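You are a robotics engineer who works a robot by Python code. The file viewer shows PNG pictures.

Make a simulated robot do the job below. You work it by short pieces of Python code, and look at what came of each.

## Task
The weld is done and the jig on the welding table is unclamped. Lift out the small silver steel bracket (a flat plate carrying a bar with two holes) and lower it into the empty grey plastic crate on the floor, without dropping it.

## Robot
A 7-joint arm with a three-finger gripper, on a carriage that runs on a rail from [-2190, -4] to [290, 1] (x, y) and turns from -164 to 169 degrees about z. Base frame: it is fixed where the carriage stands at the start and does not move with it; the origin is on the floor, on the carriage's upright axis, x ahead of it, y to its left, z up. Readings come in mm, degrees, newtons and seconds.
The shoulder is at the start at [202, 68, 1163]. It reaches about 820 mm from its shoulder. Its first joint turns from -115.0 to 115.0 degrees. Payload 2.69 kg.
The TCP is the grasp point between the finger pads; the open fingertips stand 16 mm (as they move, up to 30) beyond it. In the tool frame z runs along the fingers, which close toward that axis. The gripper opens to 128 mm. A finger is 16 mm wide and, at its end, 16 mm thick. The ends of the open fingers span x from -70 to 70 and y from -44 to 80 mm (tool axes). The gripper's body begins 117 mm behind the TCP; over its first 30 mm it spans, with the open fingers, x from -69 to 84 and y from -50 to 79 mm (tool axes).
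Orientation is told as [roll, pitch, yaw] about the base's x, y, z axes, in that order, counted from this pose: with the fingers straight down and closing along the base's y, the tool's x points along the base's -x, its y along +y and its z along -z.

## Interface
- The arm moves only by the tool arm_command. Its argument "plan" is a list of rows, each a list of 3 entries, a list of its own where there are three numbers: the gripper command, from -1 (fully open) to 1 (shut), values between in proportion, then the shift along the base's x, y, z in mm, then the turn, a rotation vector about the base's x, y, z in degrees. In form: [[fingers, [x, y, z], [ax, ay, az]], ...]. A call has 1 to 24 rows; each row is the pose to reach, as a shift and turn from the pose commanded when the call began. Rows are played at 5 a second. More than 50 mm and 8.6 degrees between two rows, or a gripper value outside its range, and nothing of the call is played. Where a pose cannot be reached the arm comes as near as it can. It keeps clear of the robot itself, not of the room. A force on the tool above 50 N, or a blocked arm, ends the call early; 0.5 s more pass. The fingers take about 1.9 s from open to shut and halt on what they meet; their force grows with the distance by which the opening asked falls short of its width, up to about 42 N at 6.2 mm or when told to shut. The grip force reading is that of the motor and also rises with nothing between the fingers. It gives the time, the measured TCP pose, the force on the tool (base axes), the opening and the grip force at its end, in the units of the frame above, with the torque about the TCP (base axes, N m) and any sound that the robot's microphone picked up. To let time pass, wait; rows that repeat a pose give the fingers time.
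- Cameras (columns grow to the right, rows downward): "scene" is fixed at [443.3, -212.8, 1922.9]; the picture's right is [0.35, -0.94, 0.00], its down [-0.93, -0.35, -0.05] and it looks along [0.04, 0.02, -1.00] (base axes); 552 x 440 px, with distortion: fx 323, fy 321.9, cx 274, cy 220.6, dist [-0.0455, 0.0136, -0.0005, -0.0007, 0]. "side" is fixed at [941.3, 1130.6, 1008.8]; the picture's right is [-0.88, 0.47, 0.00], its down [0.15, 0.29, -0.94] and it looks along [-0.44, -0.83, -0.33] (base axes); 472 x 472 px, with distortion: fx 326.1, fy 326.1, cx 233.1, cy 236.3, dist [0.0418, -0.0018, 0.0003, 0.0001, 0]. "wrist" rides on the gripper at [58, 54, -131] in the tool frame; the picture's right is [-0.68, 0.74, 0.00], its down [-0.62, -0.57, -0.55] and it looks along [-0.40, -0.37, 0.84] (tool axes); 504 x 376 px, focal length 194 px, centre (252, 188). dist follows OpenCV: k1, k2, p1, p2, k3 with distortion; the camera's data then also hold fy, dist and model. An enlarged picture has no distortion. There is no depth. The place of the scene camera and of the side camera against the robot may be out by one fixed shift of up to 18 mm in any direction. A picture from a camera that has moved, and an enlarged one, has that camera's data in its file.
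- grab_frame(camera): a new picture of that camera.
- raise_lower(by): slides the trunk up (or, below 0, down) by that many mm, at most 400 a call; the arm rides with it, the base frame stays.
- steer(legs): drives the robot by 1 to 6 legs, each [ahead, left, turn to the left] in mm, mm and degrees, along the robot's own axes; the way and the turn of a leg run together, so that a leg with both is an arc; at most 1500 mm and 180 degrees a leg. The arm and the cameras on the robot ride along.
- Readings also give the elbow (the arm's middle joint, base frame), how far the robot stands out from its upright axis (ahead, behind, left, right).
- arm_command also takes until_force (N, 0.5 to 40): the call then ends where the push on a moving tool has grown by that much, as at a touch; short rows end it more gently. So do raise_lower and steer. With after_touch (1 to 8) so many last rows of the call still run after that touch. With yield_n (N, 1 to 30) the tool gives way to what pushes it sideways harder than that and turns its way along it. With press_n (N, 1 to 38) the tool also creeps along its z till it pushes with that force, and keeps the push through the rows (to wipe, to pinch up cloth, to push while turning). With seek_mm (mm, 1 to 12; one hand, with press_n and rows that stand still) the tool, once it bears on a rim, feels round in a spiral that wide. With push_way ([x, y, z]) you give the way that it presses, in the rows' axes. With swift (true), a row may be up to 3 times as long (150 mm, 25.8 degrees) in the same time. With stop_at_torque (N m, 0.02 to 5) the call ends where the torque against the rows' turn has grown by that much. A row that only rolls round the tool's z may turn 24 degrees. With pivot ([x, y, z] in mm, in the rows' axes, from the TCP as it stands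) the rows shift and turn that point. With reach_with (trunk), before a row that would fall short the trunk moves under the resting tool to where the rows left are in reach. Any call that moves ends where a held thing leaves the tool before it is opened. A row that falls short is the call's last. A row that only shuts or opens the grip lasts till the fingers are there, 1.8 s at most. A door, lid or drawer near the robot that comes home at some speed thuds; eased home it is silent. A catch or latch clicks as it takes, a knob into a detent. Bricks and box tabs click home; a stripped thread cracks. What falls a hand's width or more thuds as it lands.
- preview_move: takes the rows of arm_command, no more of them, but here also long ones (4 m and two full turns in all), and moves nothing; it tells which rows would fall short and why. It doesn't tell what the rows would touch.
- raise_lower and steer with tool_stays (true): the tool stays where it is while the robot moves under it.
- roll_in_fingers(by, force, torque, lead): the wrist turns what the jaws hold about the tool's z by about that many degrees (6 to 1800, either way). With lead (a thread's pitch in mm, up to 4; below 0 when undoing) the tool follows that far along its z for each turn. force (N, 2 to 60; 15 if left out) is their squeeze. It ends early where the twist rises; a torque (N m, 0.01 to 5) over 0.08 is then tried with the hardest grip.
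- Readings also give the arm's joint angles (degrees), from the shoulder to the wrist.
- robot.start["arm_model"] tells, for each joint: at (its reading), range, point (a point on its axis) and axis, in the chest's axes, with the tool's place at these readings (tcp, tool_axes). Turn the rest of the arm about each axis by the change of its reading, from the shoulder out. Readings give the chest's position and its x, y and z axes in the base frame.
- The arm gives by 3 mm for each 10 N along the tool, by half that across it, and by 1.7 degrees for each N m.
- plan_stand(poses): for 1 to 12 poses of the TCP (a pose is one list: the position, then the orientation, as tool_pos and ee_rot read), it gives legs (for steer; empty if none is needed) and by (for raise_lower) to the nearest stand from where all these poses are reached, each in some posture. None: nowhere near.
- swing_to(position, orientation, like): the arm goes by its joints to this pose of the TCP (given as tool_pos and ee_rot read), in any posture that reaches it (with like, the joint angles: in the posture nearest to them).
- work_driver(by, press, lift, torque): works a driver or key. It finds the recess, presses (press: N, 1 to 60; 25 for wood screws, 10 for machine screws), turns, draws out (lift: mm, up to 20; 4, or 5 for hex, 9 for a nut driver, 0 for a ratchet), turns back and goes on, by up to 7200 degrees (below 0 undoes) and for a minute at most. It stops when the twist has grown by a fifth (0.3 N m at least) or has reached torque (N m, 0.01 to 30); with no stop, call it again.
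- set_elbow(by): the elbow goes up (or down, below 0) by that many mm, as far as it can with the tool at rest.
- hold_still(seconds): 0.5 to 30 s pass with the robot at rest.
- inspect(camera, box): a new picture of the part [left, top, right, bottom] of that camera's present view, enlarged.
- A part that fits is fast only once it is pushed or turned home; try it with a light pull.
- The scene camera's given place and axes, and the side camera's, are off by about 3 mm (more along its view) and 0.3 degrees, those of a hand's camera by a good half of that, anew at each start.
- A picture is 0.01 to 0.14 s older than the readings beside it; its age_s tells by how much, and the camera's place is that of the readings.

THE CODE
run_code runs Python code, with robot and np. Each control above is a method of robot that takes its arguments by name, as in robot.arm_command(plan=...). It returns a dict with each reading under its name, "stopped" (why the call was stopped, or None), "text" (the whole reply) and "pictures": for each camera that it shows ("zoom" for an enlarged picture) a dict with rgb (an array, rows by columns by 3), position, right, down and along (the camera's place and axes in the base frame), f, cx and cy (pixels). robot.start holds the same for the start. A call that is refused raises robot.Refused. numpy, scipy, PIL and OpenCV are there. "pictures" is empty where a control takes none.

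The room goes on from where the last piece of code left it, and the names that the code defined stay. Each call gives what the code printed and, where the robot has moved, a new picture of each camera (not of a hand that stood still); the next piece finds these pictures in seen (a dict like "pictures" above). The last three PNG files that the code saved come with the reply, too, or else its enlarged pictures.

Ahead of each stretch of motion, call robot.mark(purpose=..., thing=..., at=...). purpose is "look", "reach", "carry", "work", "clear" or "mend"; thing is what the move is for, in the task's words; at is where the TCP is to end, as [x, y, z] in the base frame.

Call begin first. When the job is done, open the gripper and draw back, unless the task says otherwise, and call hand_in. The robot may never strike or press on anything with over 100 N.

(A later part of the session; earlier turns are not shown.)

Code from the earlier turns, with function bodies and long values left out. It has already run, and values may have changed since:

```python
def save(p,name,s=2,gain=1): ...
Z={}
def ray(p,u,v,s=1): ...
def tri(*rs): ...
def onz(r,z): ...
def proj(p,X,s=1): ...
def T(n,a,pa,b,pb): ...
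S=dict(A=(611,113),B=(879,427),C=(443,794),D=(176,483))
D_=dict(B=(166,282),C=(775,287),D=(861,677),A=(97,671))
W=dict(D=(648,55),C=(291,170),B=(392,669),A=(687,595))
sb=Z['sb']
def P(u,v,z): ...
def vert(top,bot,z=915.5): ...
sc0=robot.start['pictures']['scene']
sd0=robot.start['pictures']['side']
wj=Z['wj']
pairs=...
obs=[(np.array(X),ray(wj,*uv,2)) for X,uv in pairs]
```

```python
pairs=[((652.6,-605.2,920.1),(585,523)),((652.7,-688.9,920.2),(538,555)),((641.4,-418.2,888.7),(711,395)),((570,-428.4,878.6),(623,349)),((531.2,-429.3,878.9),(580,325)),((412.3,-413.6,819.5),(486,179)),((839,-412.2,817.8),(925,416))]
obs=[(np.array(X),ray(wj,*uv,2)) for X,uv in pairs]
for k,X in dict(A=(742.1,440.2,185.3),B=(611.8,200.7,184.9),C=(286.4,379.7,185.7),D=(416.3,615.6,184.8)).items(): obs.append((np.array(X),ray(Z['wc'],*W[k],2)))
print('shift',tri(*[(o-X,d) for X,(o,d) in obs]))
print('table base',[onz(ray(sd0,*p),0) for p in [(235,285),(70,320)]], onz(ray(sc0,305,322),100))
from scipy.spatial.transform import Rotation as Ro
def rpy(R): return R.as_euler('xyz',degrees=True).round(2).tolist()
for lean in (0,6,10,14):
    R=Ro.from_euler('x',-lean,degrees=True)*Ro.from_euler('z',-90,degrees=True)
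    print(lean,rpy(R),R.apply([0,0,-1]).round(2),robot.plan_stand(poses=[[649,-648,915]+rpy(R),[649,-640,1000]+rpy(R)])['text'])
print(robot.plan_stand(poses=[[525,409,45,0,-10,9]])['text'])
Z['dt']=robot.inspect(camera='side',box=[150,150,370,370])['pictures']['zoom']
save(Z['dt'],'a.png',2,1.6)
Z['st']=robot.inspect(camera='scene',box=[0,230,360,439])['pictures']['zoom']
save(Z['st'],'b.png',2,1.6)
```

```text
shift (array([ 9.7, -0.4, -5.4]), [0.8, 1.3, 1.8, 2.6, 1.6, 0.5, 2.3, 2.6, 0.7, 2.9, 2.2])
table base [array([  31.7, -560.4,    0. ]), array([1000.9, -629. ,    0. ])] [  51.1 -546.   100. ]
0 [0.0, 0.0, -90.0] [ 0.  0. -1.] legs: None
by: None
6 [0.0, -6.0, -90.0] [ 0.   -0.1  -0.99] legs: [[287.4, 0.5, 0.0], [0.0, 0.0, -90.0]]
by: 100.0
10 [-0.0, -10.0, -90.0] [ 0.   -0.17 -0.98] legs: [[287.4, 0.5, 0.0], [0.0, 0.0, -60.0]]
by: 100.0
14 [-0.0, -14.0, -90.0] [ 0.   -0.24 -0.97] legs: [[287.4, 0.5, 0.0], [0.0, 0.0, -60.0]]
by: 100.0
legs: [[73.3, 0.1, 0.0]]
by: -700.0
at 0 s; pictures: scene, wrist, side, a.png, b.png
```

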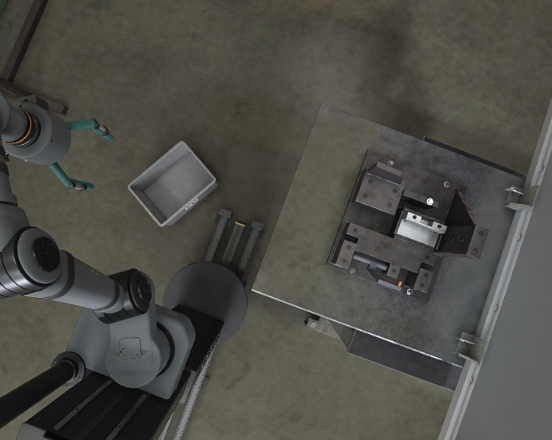

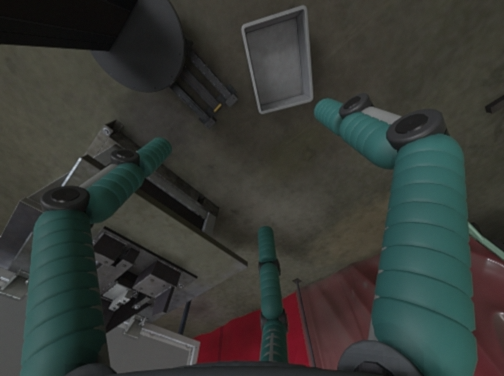

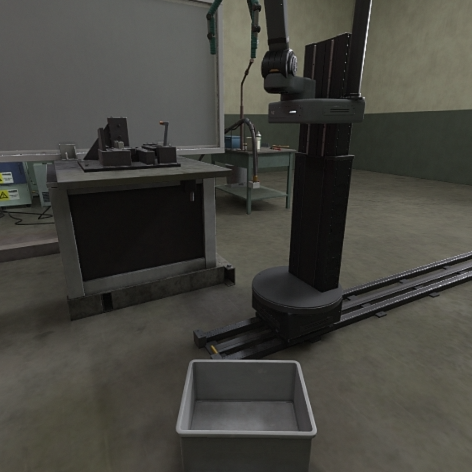

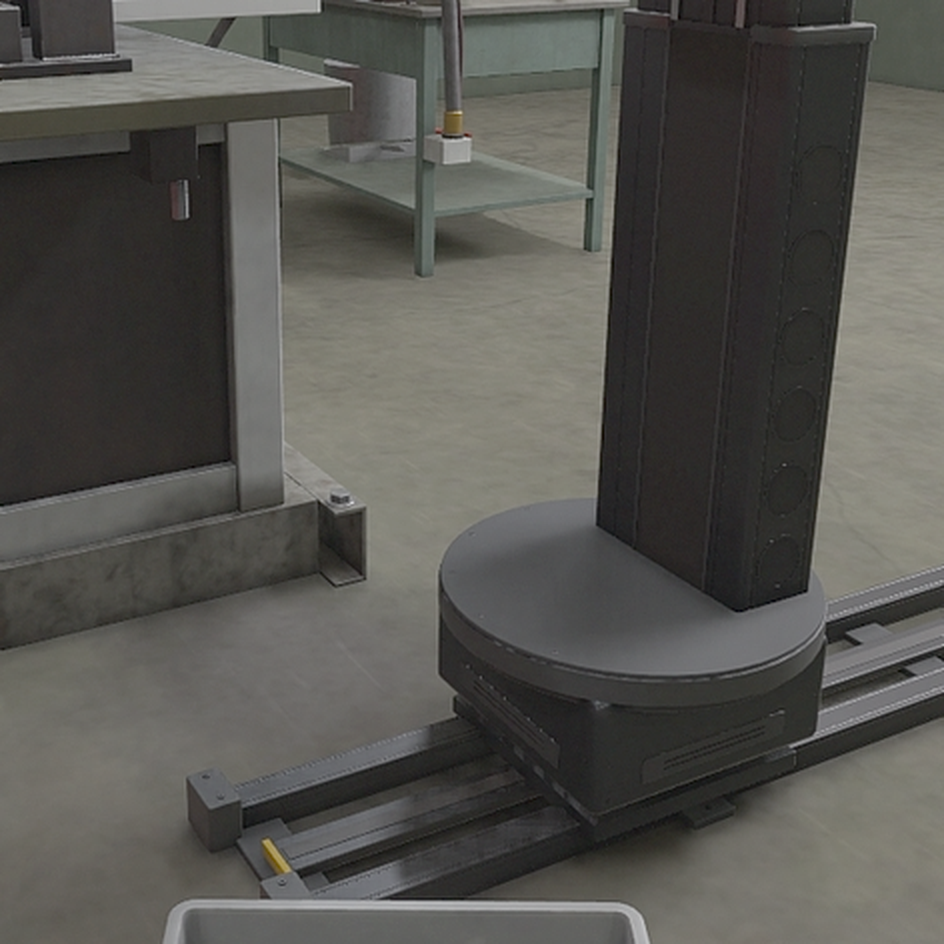

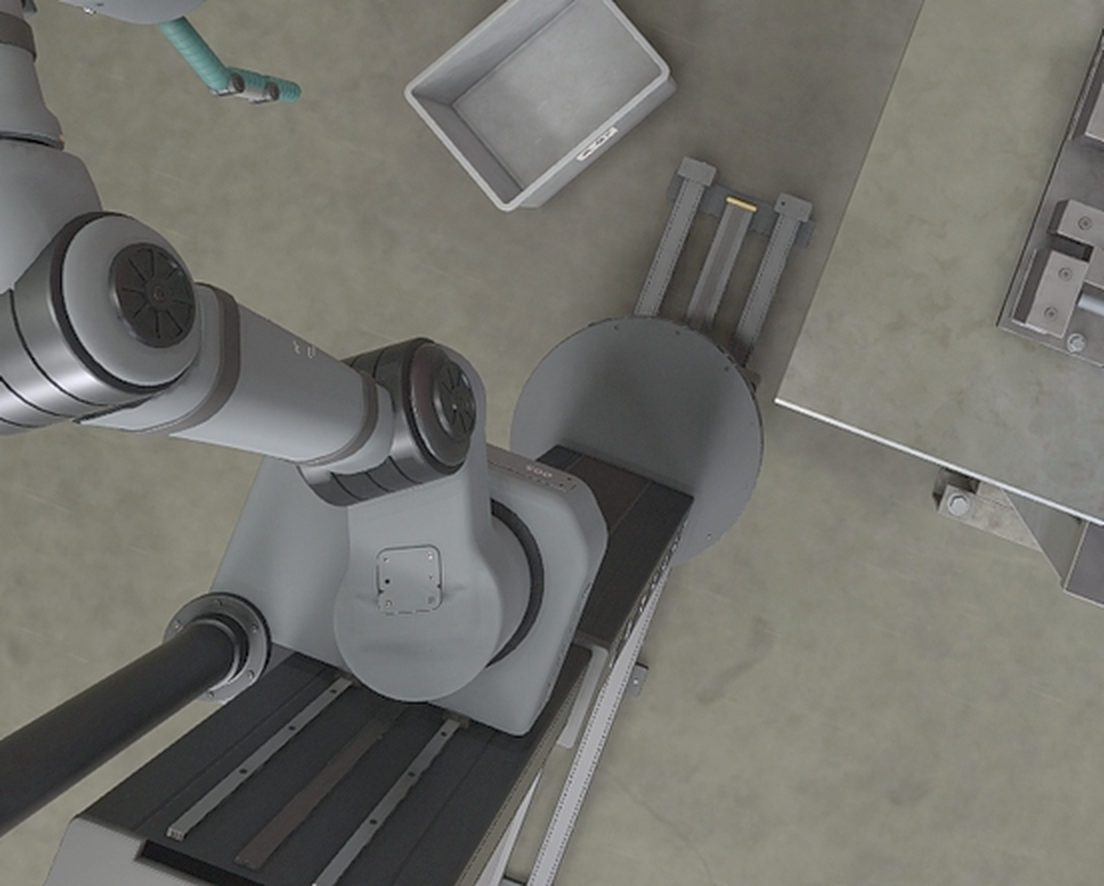

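```python
robot.mark(purpose='reach',thing='steel bracket',at=[648,-649,910])
r=robot.steer(legs=[[286,0.5,0],[0,0,-78]])
print(r['text'])
```

```text
t: 5.1
tool_pos: [644.4, -402.7, 1189.3]
ee_rot: [0.2, 0.1, -77.8]
force: [-0.5, -0.4, 0.0]
ft_torque: [0.01, 0.02, 0.03]
finger_gap: 127.9
grip_force: 0.1
joint angles: [-25.5, -11.3, 13.4, 81.4, -31.9, 102.7, 4.8]
elbow: [465.8, -246.5, 1449.5]
trunk travel left (down, up): [-800.0, 190.0]
robot x, y, heading: [281.2, -1.8, -77.9]
stands out: [551.0, 682.0, 358.0, 2647.0]
chest position: [281.6, 0.6, 1181.7]
chest axes: [[0.2115, -0.9774, -0.0002], [0.9774, 0.2115, 0.0002], [-0.0002, -0.0002, 1.0]]
at 5 s; pictures: scene, wrist, side
```

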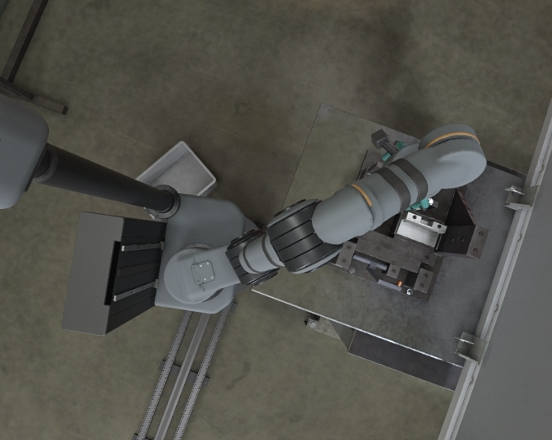

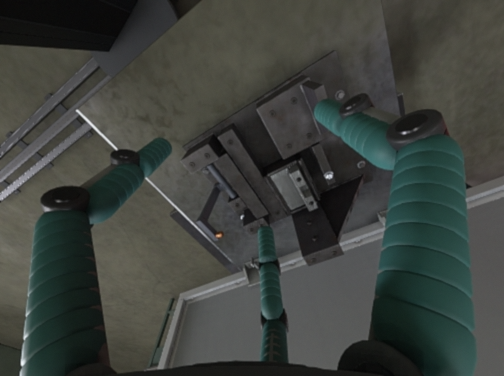

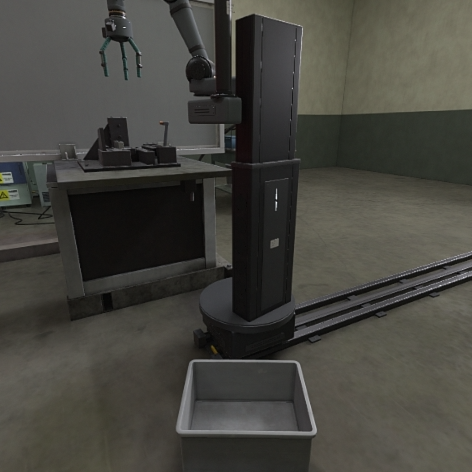

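```python
last=r
Z['w1']=robot.inspect(camera='wrist',box=[250,145,345,225])['pictures']['zoom']
save(Z['w1'],'a.png',2,1.5)
Z['dg1']=robot.inspect(camera='side',box=[80,0,165,90])['pictures']['zoom']
save(Z['dg1'],'b.png',2,1.4)
SH=np.array([9.7,-0.4,-5.4])
for X in [(652.6,-605.2,920.1),(652.7,-688.9,920.2),(662.9,-583,915.5),(639.8,-583.1,915.5),(663,-714.1,915.5),(640.4,-714.8,915.5)]:
    print(X,proj(Z['w1'],np.array(X)+SH,2).round())
def Rof(e): return Ro.from_euler('xyz',e,degrees=True)
def rows_to(cur,way,n,g):
    pass
cur=np.array(last['tool_pos']);Rc=Rof(last['ee_rot'])
for lean in (6,8,10,12):
    R=Ro.from_euler('x',-lean,degrees=True)*Rof([0,0,-90])
    rv=(R*Rc.inv()).as_rotvec(degrees=True).tolist()
    pl=[[-1,(np.array(p)-cur).tolist(),rv] for p in ([648,-644,1010],[648,-644,960],[648,-644,912])]
    print(lean,robot.preview_move(plan=pl)['text'])
```

```text
(652.6, -605.2, 920.1) [529. 343.]
(652.7, -688.9, 920.2) [645. 562.]
(662.9, -583, 915.5) [529. 252.]
(639.8, -583.1, 915.5) [446. 292.]
(663, -714.1, 915.5) [706. 597.]
(640.4, -714.8, 915.5) [633. 630.]
6 every row is in reach
8 every row is in reach
10 every row is in reach
12 every row is in reach
at 5 s; pictures: scene, wrist, side, a.png, b.png
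```

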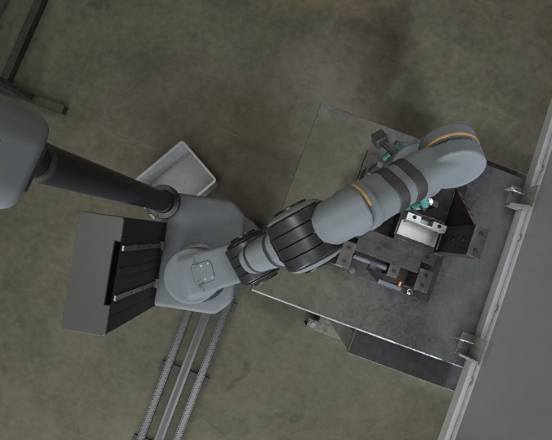

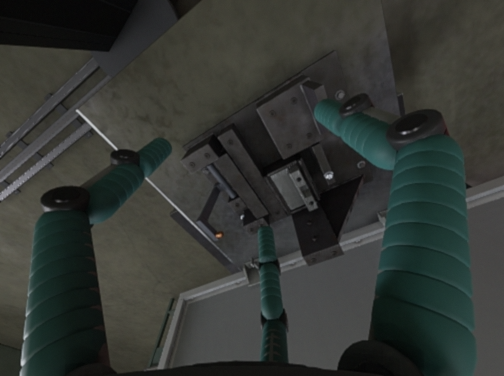

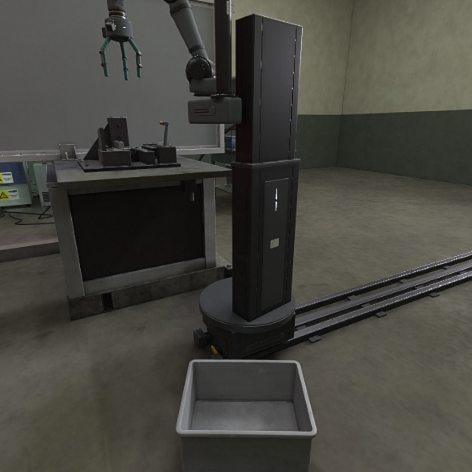

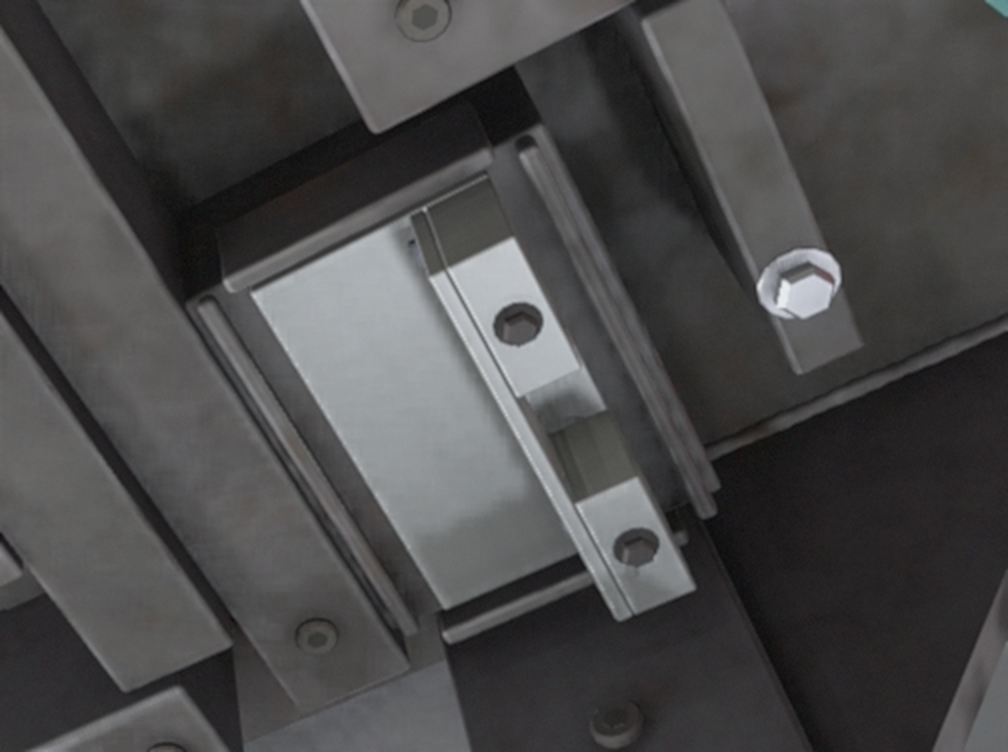

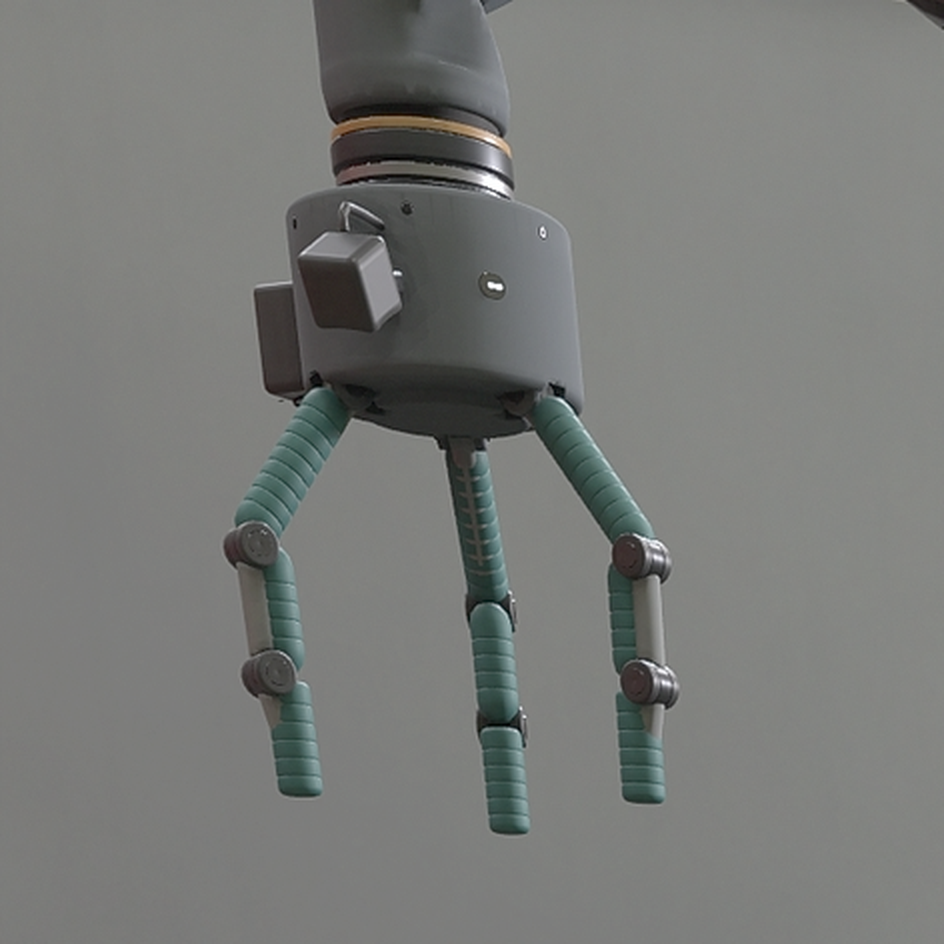

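```python
w1=Z['w1']
F={'bn':((652.6,-605.2,920.1),(517,326)),'bf':((652.7,-688.9,920.2),(635,549)),'n1':((662.9,-583,915.5),(514,238)),'u1':((639.8,-583.1,915.5),(430,278)),'f2':((663,-714.1,915.5),(696,589)),'u2':((640.4,-714.8,915.5),(619,621)),'n2':((663.4,-627.4,915.5),(581,368)),'f1':((663.1,-669.4,915.5),(638,476))}
obs1=[(np.array(X),ray(w1,*uv,2)) for X,uv in F.values()]
print('shift all',tri(*[(o-X,d) for X,(o,d) in obs1+obs]))
for z in (906,910,914):
    print(z,{k:onz(ray(w1,*uv,2),z+X[2]-915.5)[:2].tolist() for k,(X,uv) in F.items()})
# fingertips in the side camera
tips=[(0,72,16),(62.4,-36,16),(-62.4,-36,16)]
T0=Rof([0,0,0]); B=np.diag([-1,1,-1.])
def toolpt(rr,p): return np.array(rr['tool_pos'])+Rof(rr['ee_rot']).apply(B@np.array(p,float))
for t in tips:
    X=toolpt(last,t);print(X.round(1),proj(Z['dg1'],X-SH,2).round())
```

```text
shift all (array([ 8.9,  2. , -6. ]), [3.0, 2.4, 2.6, 2.9, 1.4, 2.4, 2.3, 2.6, 2.2, 2.0, 1.9, 3.2, 0.2, 1.5, 3.8, 5.1, 1.9, 3.6, 2.3])
906 {'bn': [661.4, -601.9], 'bf': [661.4, -686.8], 'n1': [670.7, -580.3], 'u1': [647.3, -580.1], 'f2': [671.0, -713.7], 'u2': [647.4, -713.7], 'n2': [670.7, -625.8], 'f1': [671.1, -667.1]}
910 {'bn': [661.6, -599.3], 'bf': [661.6, -683.3], 'n1': [670.8, -577.9], 'u1': [647.7, -577.7], 'f2': [671.2, -710.0], 'u2': [647.7, -710.0], 'n2': [670.9, -622.9], 'f1': [671.2, -663.8]}
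914 {'bn': [661.8, -596.7], 'bf': [661.8, -679.9], 'n1': [671.0, -575.5], 'u1': [648.1, -575.3], 'f2': [671.3, -706.3], 'u2': [648.1, -706.3], 'n2': [671.0, -620.1], 'f1': [671.3, -660.6]}
[ 714.8 -387.4 1173.6] [302. 787.]
[ 596.1 -349.3 1173.3] [647. 796.]
[ 622.4 -471.3 1173.1] [512. 826.]
at 5 s; pictures: none, as the robot has not moved
```

```python
def ease(n):
    t=np.arange(1,n+1)/n
    return 0.5*t+0.5*(1-np.cos(np.pi*t))/2
def line(rr,p,R,n,g0,g1,gfrac=1.0):
    c=np.array(rr['tool_pos']);rv=(R*Rof(rr['ee_rot']).inv()).as_rotvec(degrees=True) if R is not None else np.zeros(3)
    d=np.array(p,float)-c
    return [[float(g0+(g1-g0)*min(1,(i+1)/n/gfrac)),(d*s).round(2).tolist(),(rv*s).round(3).tolist()] for i,s in enumerate(ease(n))]
RG=Ro.from_euler('x',-8,degrees=True)*Rof([0,0,-90])
pl=line(last,[647,-638,968],RG,10,-1,0.15,0.7)
print(robot.preview_move(plan=pl)['text'])
robot.mark(purpose='reach',thing='steel bracket',at=[647,-640,915])
last=robot.arm_command(plan=pl);print(last['text'])
Z['w2']=robot.inspect(camera='wrist',box=[160,80,380,260])['pictures']['zoom']
save(Z['w2'],'a.png',2,1.5)
Z['d2']=robot.inspect(camera='side',box=[88,95,166,175])['pictures']['zoom']
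save(Z['d2'],'b.png',2,1.6)
```

```text
every row is in reach
t: 7.6
tool_pos: [647.8, -638.3, 965.8]
ee_rot: [0.0, -7.8, -90.2]
force: [0.4, 0.3, 0.1]
ft_torque: [-0.03, -0.03, 0.03]
finger_gap: 54.6
grip_force: 0.0
joint angles: [-19.3, -2.1, 58.2, 55.3, -24.5, 70.6, 16.6]
elbow: [518.5, -410.4, 1304.3]
joints allow a turn about the tool's z of: [170.0, -190.0]
trunk travel left (down, up): [-800.0, 190.0]
robot x, y, heading: [281.2, -1.8, -77.8]
stands out: [757.0, 684.0, 317.0, 2647.0]
chest position: [281.8, 0.8, 1181.8]
chest axes: [[0.2124, -0.9772, -0.0001], [0.9772, 0.2124, 0.0], [0.0, -0.0001, 1.0]]
at 8 s; pictures: scene, wrist, side, a.png, b.png
```

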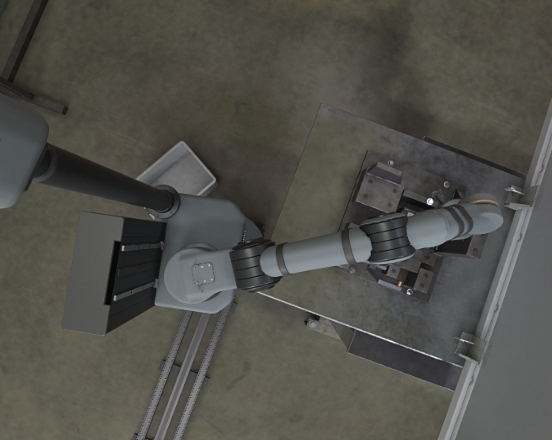

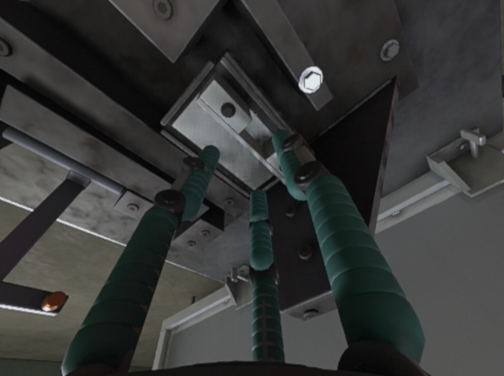

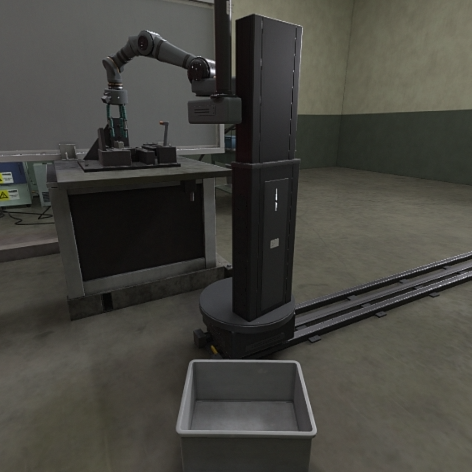

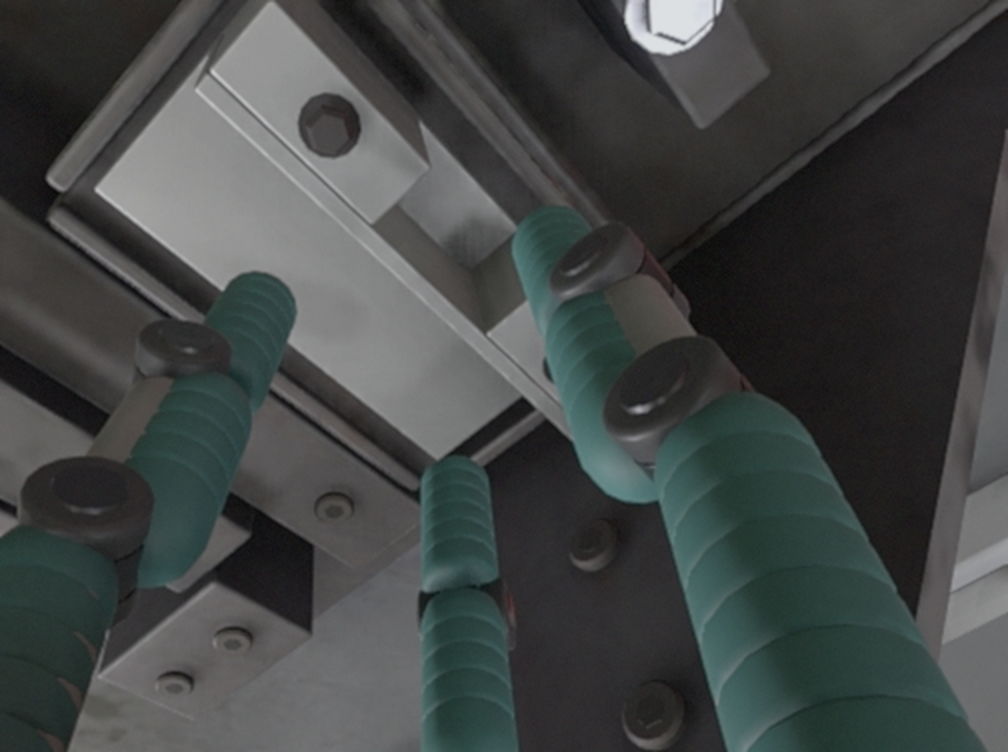

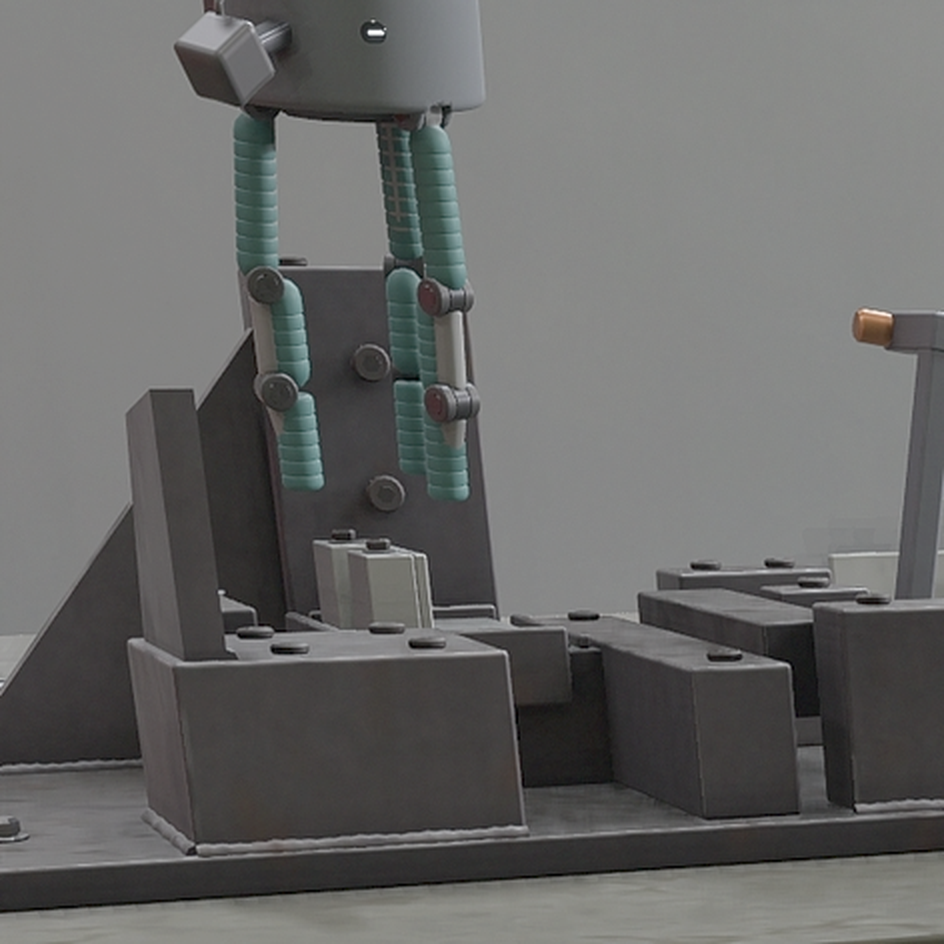

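```python
w2=Z['w2']
for n,a,b in [('bn',(517,326),(330,126)),('n1',(514,238),(272,2)),('u1',(430,278),(196,90)),('n2',(581,368),(428,166)),('n3',(525,397),(372,223)),('f4',(577,503),(487,335)),('plate near',(251,294),(96,190)),('plate far',(446,609),(438,460))]:
    print(n,tri(ray(w1,*a,2),ray(w2,*b,2)), onz(ray(w2,*b,2),912))
d2=Z['d2']
r_=35.3
for t,uv in zip([(0,r_,30),(.866*r_,-.5*r_,30),(-.866*r_,-.5*r_,30)],[(303,489),(448,499),(416,474)]):
    X=toolpt(last,t);o,d=ray(d2,*uv,2);Y=o+d*(X[1]-o[1])/d[1]
    print(X.round(1),Y.round(1),(X-Y).round(1), proj(w2,X,2).round())
for uv in [(364,555),(427,555)]:
    o,d=ray(d2,*uv,2);print((o+d*(-579-o[1])/d[1]).round(1))
```

```text
bn (array([ 662.4, -600.1,  912.7]), [1.0, 1.0]) [ 663.1 -599.8  912. ]
n1 (array([ 671.4, -576.7,  911.6]), [0.5, 0.5]) [ 672.  -576.6  912. ]
u1 (array([ 648.3, -576.7,  911.1]), [0.5, 0.5]) [ 649.1 -576.5  912. ]
n2 (array([ 671.6, -620.3,  913.2]), [0.7, 0.7]) [ 672.1 -620.4  912. ]
n3 (array([ 655.1, -620. ,  915.4]), [0.2, 0.2]) [ 654.3 -621.   912. ]
f4 (array([ 653.4, -663.2,  910.7]), [0.2, 0.2]) [ 653.9 -662.3  912. ]
plate near (array([ 599.8, -576.9,  875.9]), [0.5, 0.5]) [ 617.8 -574.3  912. ]
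plate far (array([ 599.7, -709.6,  874.8]), [0.4, 0.4]) [ 617.9 -683.6  912. ]
[ 683.1 -642.5  936.1] [ 673.5 -642.5  939.5] [ 9.6  0.  -3.4] [552. 248.]
[ 630.2 -612.   931.9] [ 620.9 -612.   935.6] [ 9.4  0.  -3.7] [266. 309.]
[ 630.  -672.6  940.2] [ 622.  -672.6  943.6] [ 8.1  0.  -3.4] [456. 482.]
[ 662.4 -579.   915.8]
[ 637.6 -579.   915.2]
at 8 s; pictures: none, as the robot has not moved
```

```python
robot.mark(purpose='reach',thing='steel bracket',at=[647.8,-640,914])
pl=line(last,[647.8,-640,914],None,5,0.15,0.37)
last=robot.arm_command(plan=pl,until_force=6);print(last['text'])
if last['stopped'] is None and abs(last['tool_pos'][2]-914)<3:
    last=robot.arm_command(plan=[[1,[0,0,0],[0,0,0]],[1,[0,0,0],[0,0,0]]]);print(last['text'])
Z['w3']=robot.inspect(camera='wrist',box=[140,70,380,290])['pictures']['zoom']
save(Z['w3'],'a.png',2,1.5)
Z['d3']=robot.inspect(camera='side',box=[88,95,166,175])['pictures']['zoom']
save(Z['d3'],'b.png',2,1.6)
```

```text
t: 10.1
tool_pos: [645.9, -638.6, 915.9]
ee_rot: [-0.1, -7.8, -90.2]
force: [1.1, -0.4, 0.4]
ft_torque: [0.0, 0.0, 0.02]
finger_gap: 39.7
grip_force: 0.5
joint angles: [-19.3, -2.0, 63.1, 57.6, -22.2, 62.0, 20.0]
elbow: [526.2, -416.9, 1279.2]
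joints allow a turn about the tool's z of: [170.0, -190.0]
trunk travel left (down, up): [-800.0, 190.0]
robot x, y, heading: [281.2, -1.8, -77.8]
stands out: [757.0, 684.0, 316.0, 2647.0]
chest position: [281.7, 0.9, 1181.7]
chest axes: [[0.2124, -0.9772, 0.0001], [0.9772, 0.2124, 0.0], [0.0, 0.0001, 1.0]]
t: 11.2
tool_pos: [646.7, -638.5, 914.0]
ee_rot: [0.2, -8.1, -90.1]
force: [-1.0, 0.8, -0.1]
mean force: [0.04, -0.08, -0.2]
ft_torque: [0.01, -0.04, 0.06]
finger_gap: 11.6
grip_force: 42.0
joint angles: [-19.3, -2.0, 62.7, 58.7, -21.9, 60.6, 20.5]
elbow: [526.3, -416.3, 1282.0]
joints allow a turn about the tool's z of: [170.0, -190.0]
trunk travel left (down, up): [-800.0, 190.0]
robot x, y, heading: [281.2, -1.8, -77.8]
stands out: [757.0, 684.0, 316.0, 2647.0]
chest position: [281.7, 0.8, 1181.7]
chest axes: [[0.2124, -0.9772, 0.0], [0.9772, 0.2124, 0.0], [0.0, 0.0, 1.0]]
at 11 s; pictures: scene, wrist, side, a.png, b.png
```

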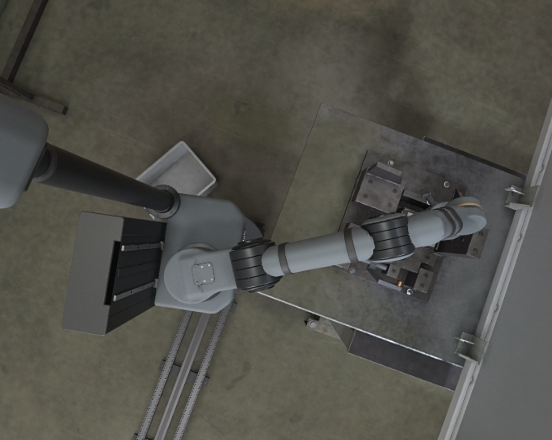

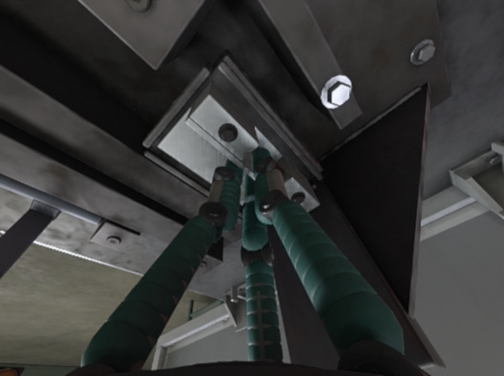

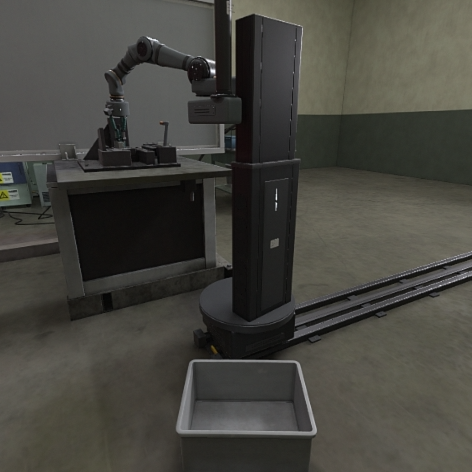

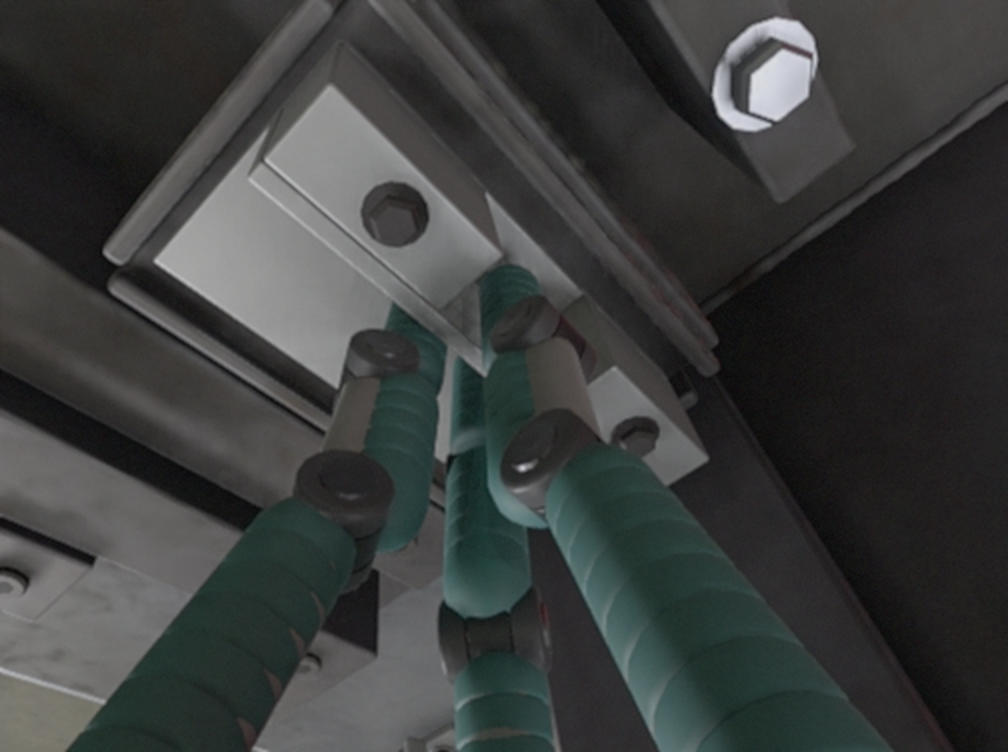

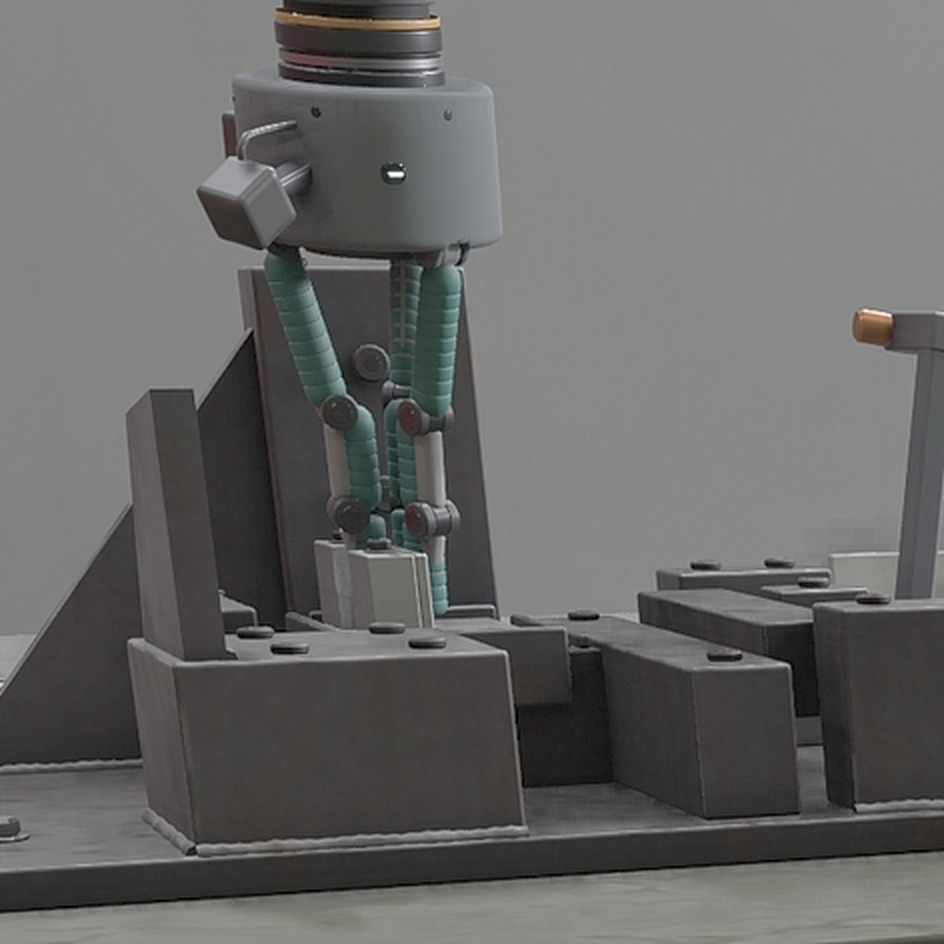

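```python
grasp=last
robot.mark(purpose='carry',thing='steel bracket',at=[524,410,50])
pl=[[1,[0,0,z],[0,0,0]] for z in (4,10,18,26,34)]
last=robot.arm_command(plan=pl,until_force=28);print(last['text'])
Z['w4']=robot.inspect(camera='wrist',box=[140,70,380,290])['pictures']['zoom']
save(Z['w4'],'a.png',2,1.5)
Z['d4']=robot.inspect(camera='side',box=[88,95,166,175])['pictures']['zoom']
save(Z['d4'],'b.png',2,1.6)
```

```text
t: 13.8
tool_pos: [646.7, -639.7, 951.0]
ee_rot: [0.1, -8.2, -90.2]
force: [0.1, -0.4, -6.2]
ft_torque: [0.0, 0.01, 0.01]
finger_gap: 11.6
grip_force: 42.3
joint angles: [-19.2, -2.1, 59.1, 57.2, -23.6, 66.8, 18.2]
elbow: [520.7, -412.4, 1301.9]
joints allow a turn about the tool's z of: [170.0, -190.0]
trunk travel left (down, up): [-800.0, 190.0]
robot x, y, heading: [281.2, -1.8, -77.8]
stands out: [758.0, 684.0, 316.0, 2647.0]
chest position: [282.1, 0.2, 1181.7]
chest axes: [[0.2124, -0.9772, -0.0006], [0.9772, 0.2124, -0.0002], [0.0003, -0.0006, 1.0]]
at 14 s; pictures: scene, wrist, side, a.png, b.png
```

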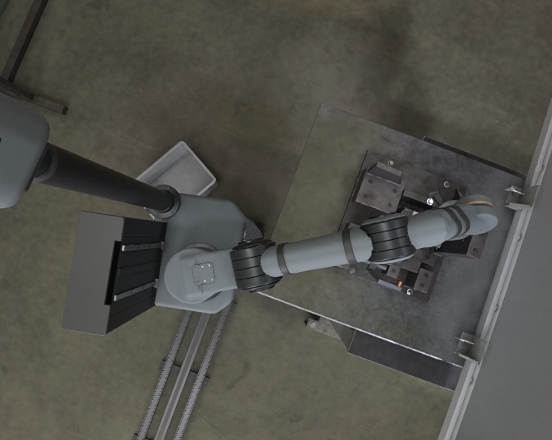

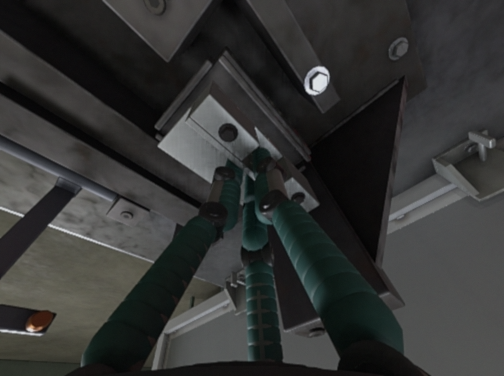

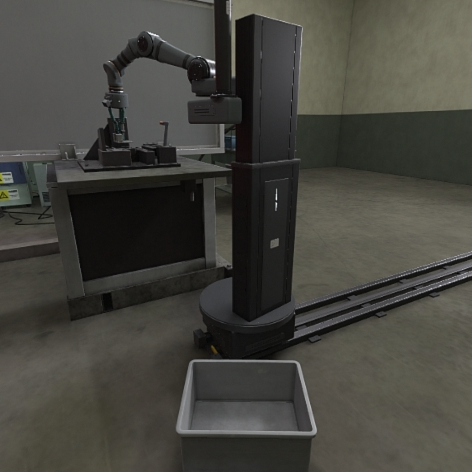

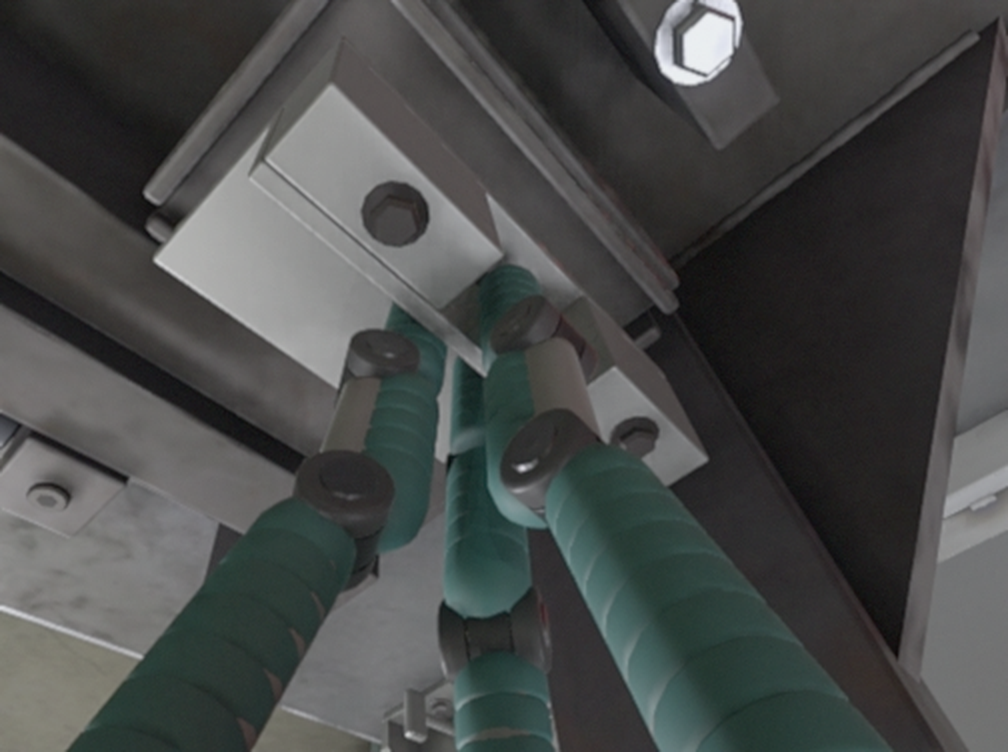

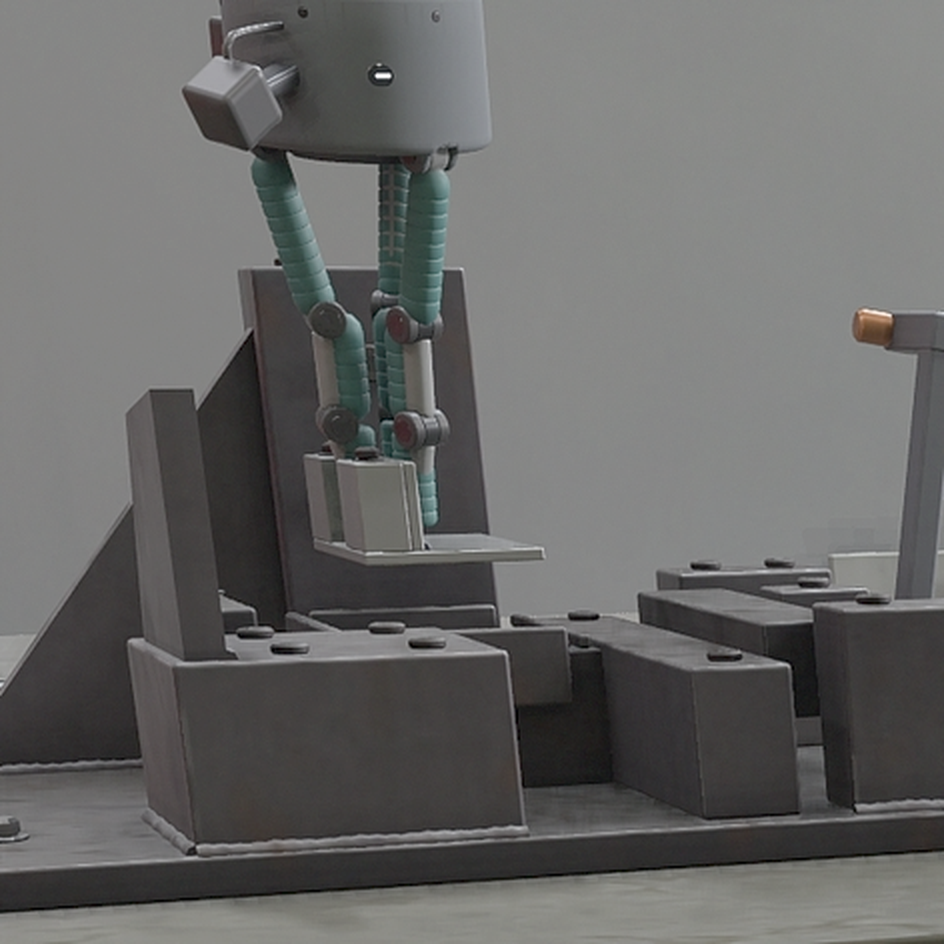

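```python
CR=np.array([523.,410.]);ax=np.array([281.5,0.5])
cur=np.array(last['tool_pos'])
for H in (15,22):
    turn=H+77.8
    p=ax+Ro.from_euler('z',-turn,degrees=True).apply([*(CR-ax),0])[:2]
    print(H,p)
    for drop in (650,700,750,800):
        pl=[[1,(np.array([*p,z])-cur).tolist(),[0,0,0]] for z in (1040,300+drop,150+drop,45+drop)]
        print(' ',drop,robot.preview_move(plan=pl)['text'])
print(robot.plan_stand(poses=[[523,410,48,0,-8,3],[523,410,330,0,-8,3]])['text'])
```

```text
15 [ 678.71389384 -260.7156629 ]
  650 every row is in reach
  700 every row is in reach
  750 every row is in reach
  800 every row is in reach
22 [ 643.91894038 -307.17679739]
  650 every row is in reach
  700 every row is in reach
  750 every row is in reach
  800 every row is in reach
legs: [[0.0, 0.0, 60.0]]
by: -700.0
at 14 s; pictures: scene, wrist, side
```

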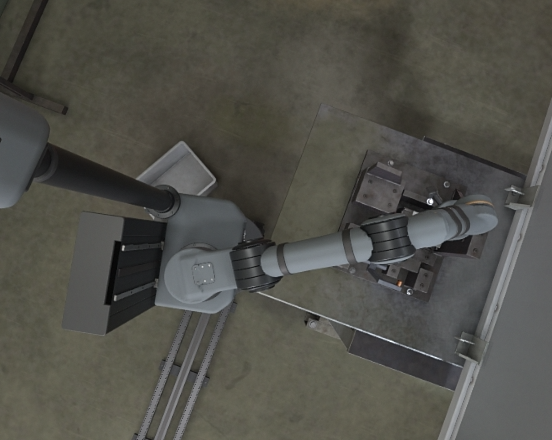

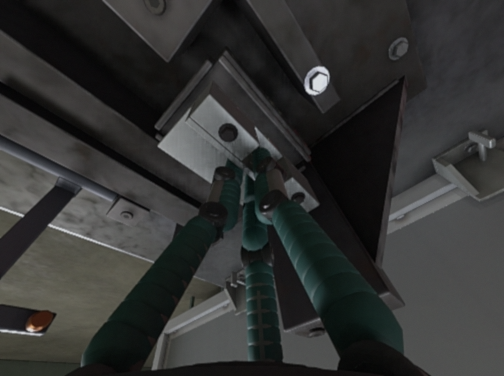

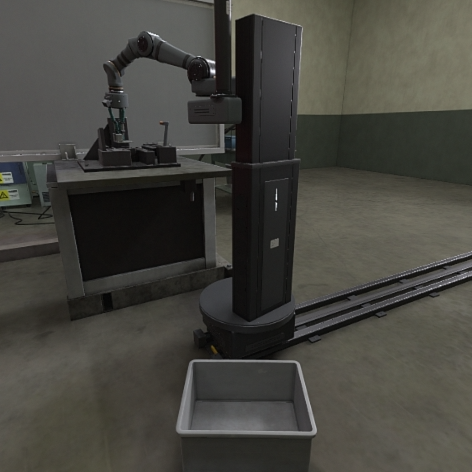

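```python
robot.mark(purpose='carry',thing='steel bracket',at=[523,410,48])
P0=np.array(last['tool_pos']);P1=np.array([648,-600,1045.]);P2=np.array([679,-261,1040.])
tt=np.linspace(0,1,400)[:,None];C=(1-tt)**2*P0+2*tt*(1-tt)*P1+tt**2*P2
L=np.r_[0,np.cumsum(np.linalg.norm(np.diff(C,axis=0),axis=1))]
pts=np.array([[np.interp(s*L[-1],L,C[:,k]) for k in range(3)] for s in ease(13)])
print(np.linalg.norm(np.diff(np.vstack([P0,pts]),axis=0),axis=1).round())
pl=[[1,(p-P0).round(2).tolist(),[0,0,0]] for p in pts]
pv=robot.preview_move(plan=pl)['text'];print(pv)
assert 'every row' in pv
last=robot.arm_command(plan=pl);print(last['text'])
assert last['stopped'] is None and last['finger_gap']>10
p=np.array(last['tool_pos'][:2])-ax
turn=np.degrees(np.arctan2(*(CR-ax)[::-1])-np.arctan2(p[1],p[0]));print(turn)
last=robot.steer(legs=[[0,0,float(turn)]]);print(last['text'])
```

```text
[18. 24. 29. 34. 37. 39. 40. 39. 37. 34. 29. 24. 19.]
every row is in reach
t: 17.0
tool_pos: [680.5, -260.0, 1040.4]
ee_rot: [0.1, -8.1, -90.3]
force: [0.2, -0.2, -5.8]
ft_torque: [0.03, 0.04, 0.04]
finger_gap: 11.6
grip_force: 41.9
joint angles: [-46.1, -14.3, 8.5, 127.7, -24.5, 48.7, 68.8]
elbow: [498.8, -161.3, 1461.5]
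joints allow a turn about the tool's z of: [120.0, -250.0]
trunk travel left (down, up): [-800.0, 190.0]
robot x, y, heading: [281.1, -1.8, -77.8]
stands out: [393.0, 684.0, 430.0, 2647.0]
chest position: [281.5, 0.1, 1183.1]
chest axes: [[0.2123, -0.9772, -0.0006], [0.9772, 0.2123, -0.0003], [0.0005, -0.0005, 1.0]]
92.6100989391264
t: 21.2
tool_pos: [522.8, 411.0, 1040.0]
ee_rot: [0.0, -8.2, 2.3]
force: [-0.6, 0.4, -6.4]
ft_torque: [-0.01, -0.02, -0.03]
finger_gap: 11.6
grip_force: 41.4
joint angles: [-46.1, -14.3, 8.6, 127.6, -24.6, 48.7, 68.8]
elbow: [438.4, 229.9, 1460.6]
trunk travel left (down, up): [-800.0, 190.0]
robot x, y, heading: [281.5, -0.2, 14.9]
stands out: [393.0, 2625.0, 798.0, 219.0]
chest position: [280.7, 0.2, 1181.9]
chest axes: [[0.9669, 0.2553, -0.0001], [-0.2553, 0.9669, -0.0005], [0.0, 0.0005, 1.0]]
at 21 s; pictures: scene, wrist, side
```

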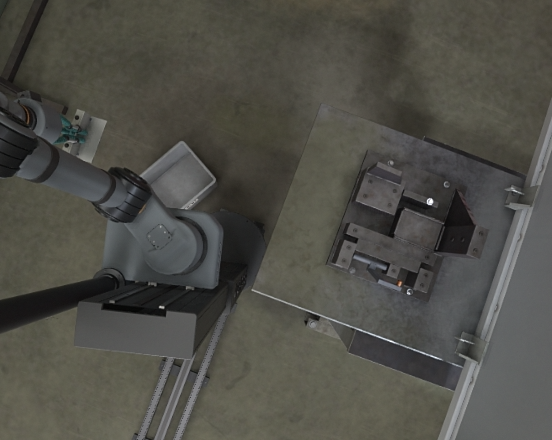

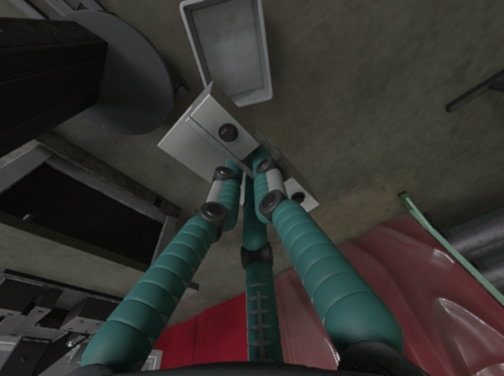

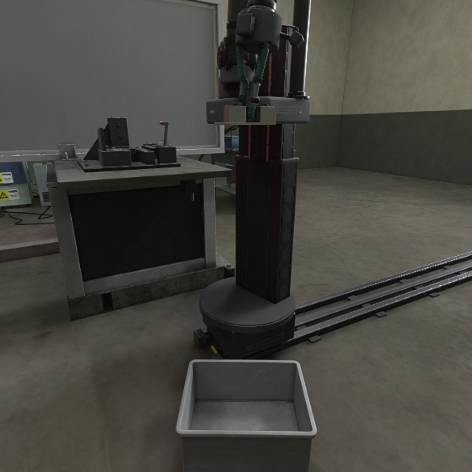

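```python
sc=seen['scene']
cs=[onz(ray(sc,*p),z)+SH for p in [(222,226),(218,288),(208,212)] for z in (1020,1085)]
print(np.round(cs))
assert min(c[1] for c in cs)>-170
robot.mark(purpose='carry',thing='steel bracket',at=[523,410,48])
last=robot.raise_lower(by=-400);print(last['text'])
assert last['stopped'] is None and last['finger_gap']>10
last=robot.raise_lower(by=-320);print(last['text'])
```

```text
[[ 427.  -67. 1015.]
 [ 429.  -78. 1080.]
 [ 262. -119. 1015.]
 [ 276. -126. 1080.]
 [ 450.  -16. 1015.]
 [ 450.  -31. 1080.]]
t: 26.6
tool_pos: [524.4, 409.0, 640.8]
ee_rot: [0.1, -8.2, 2.2]
force: [-0.2, -0.2, -5.3]
ft_torque: [-0.04, 0.06, 0.0]
finger_gap: 11.6
grip_force: 42.0
joint angles: [-46.4, -13.8, 8.4, 127.5, -24.5, 49.0, 68.3]
elbow: [432.8, 225.6, 1057.3]
trunk travel left (down, up): [-400.0, 590.0]
robot x, y, heading: [281.5, -0.2, 14.8]
stands out: [393.0, 2625.0, 796.0, 219.0]
chest position: [281.5, 0.3, 782.1]
chest axes: [[0.9671, 0.2544, -0.0003], [-0.2544, 0.9671, -0.0002], [0.0003, 0.0003, 1.0]]
t: 31.0
tool_pos: [524.7, 411.0, 320.1]
ee_rot: [0.1, -8.2, 2.2]
force: [-0.1, 0.5, -5.1]
ft_torque: [-0.02, 0.01, -0.01]
finger_gap: 11.6
grip_force: 41.3
joint angles: [-46.4, -13.7, 8.8, 127.8, -24.5, 48.3, 68.8]
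elbow: [434.7, 228.8, 743.5]
trunk travel left (down, up): [-80.0, 910.0]
robot x, y, heading: [281.5, -0.2, 14.8]
stands out: [393.0, 2625.0, 796.0, 218.0]
chest position: [282.8, 0.2, 464.2]
chest axes: [[0.9671, 0.2544, -0.0003], [-0.2544, 0.9671, -0.0003], [0.0002, 0.0004, 1.0]]
at 31 s; pictures: scene, wrist, side
```

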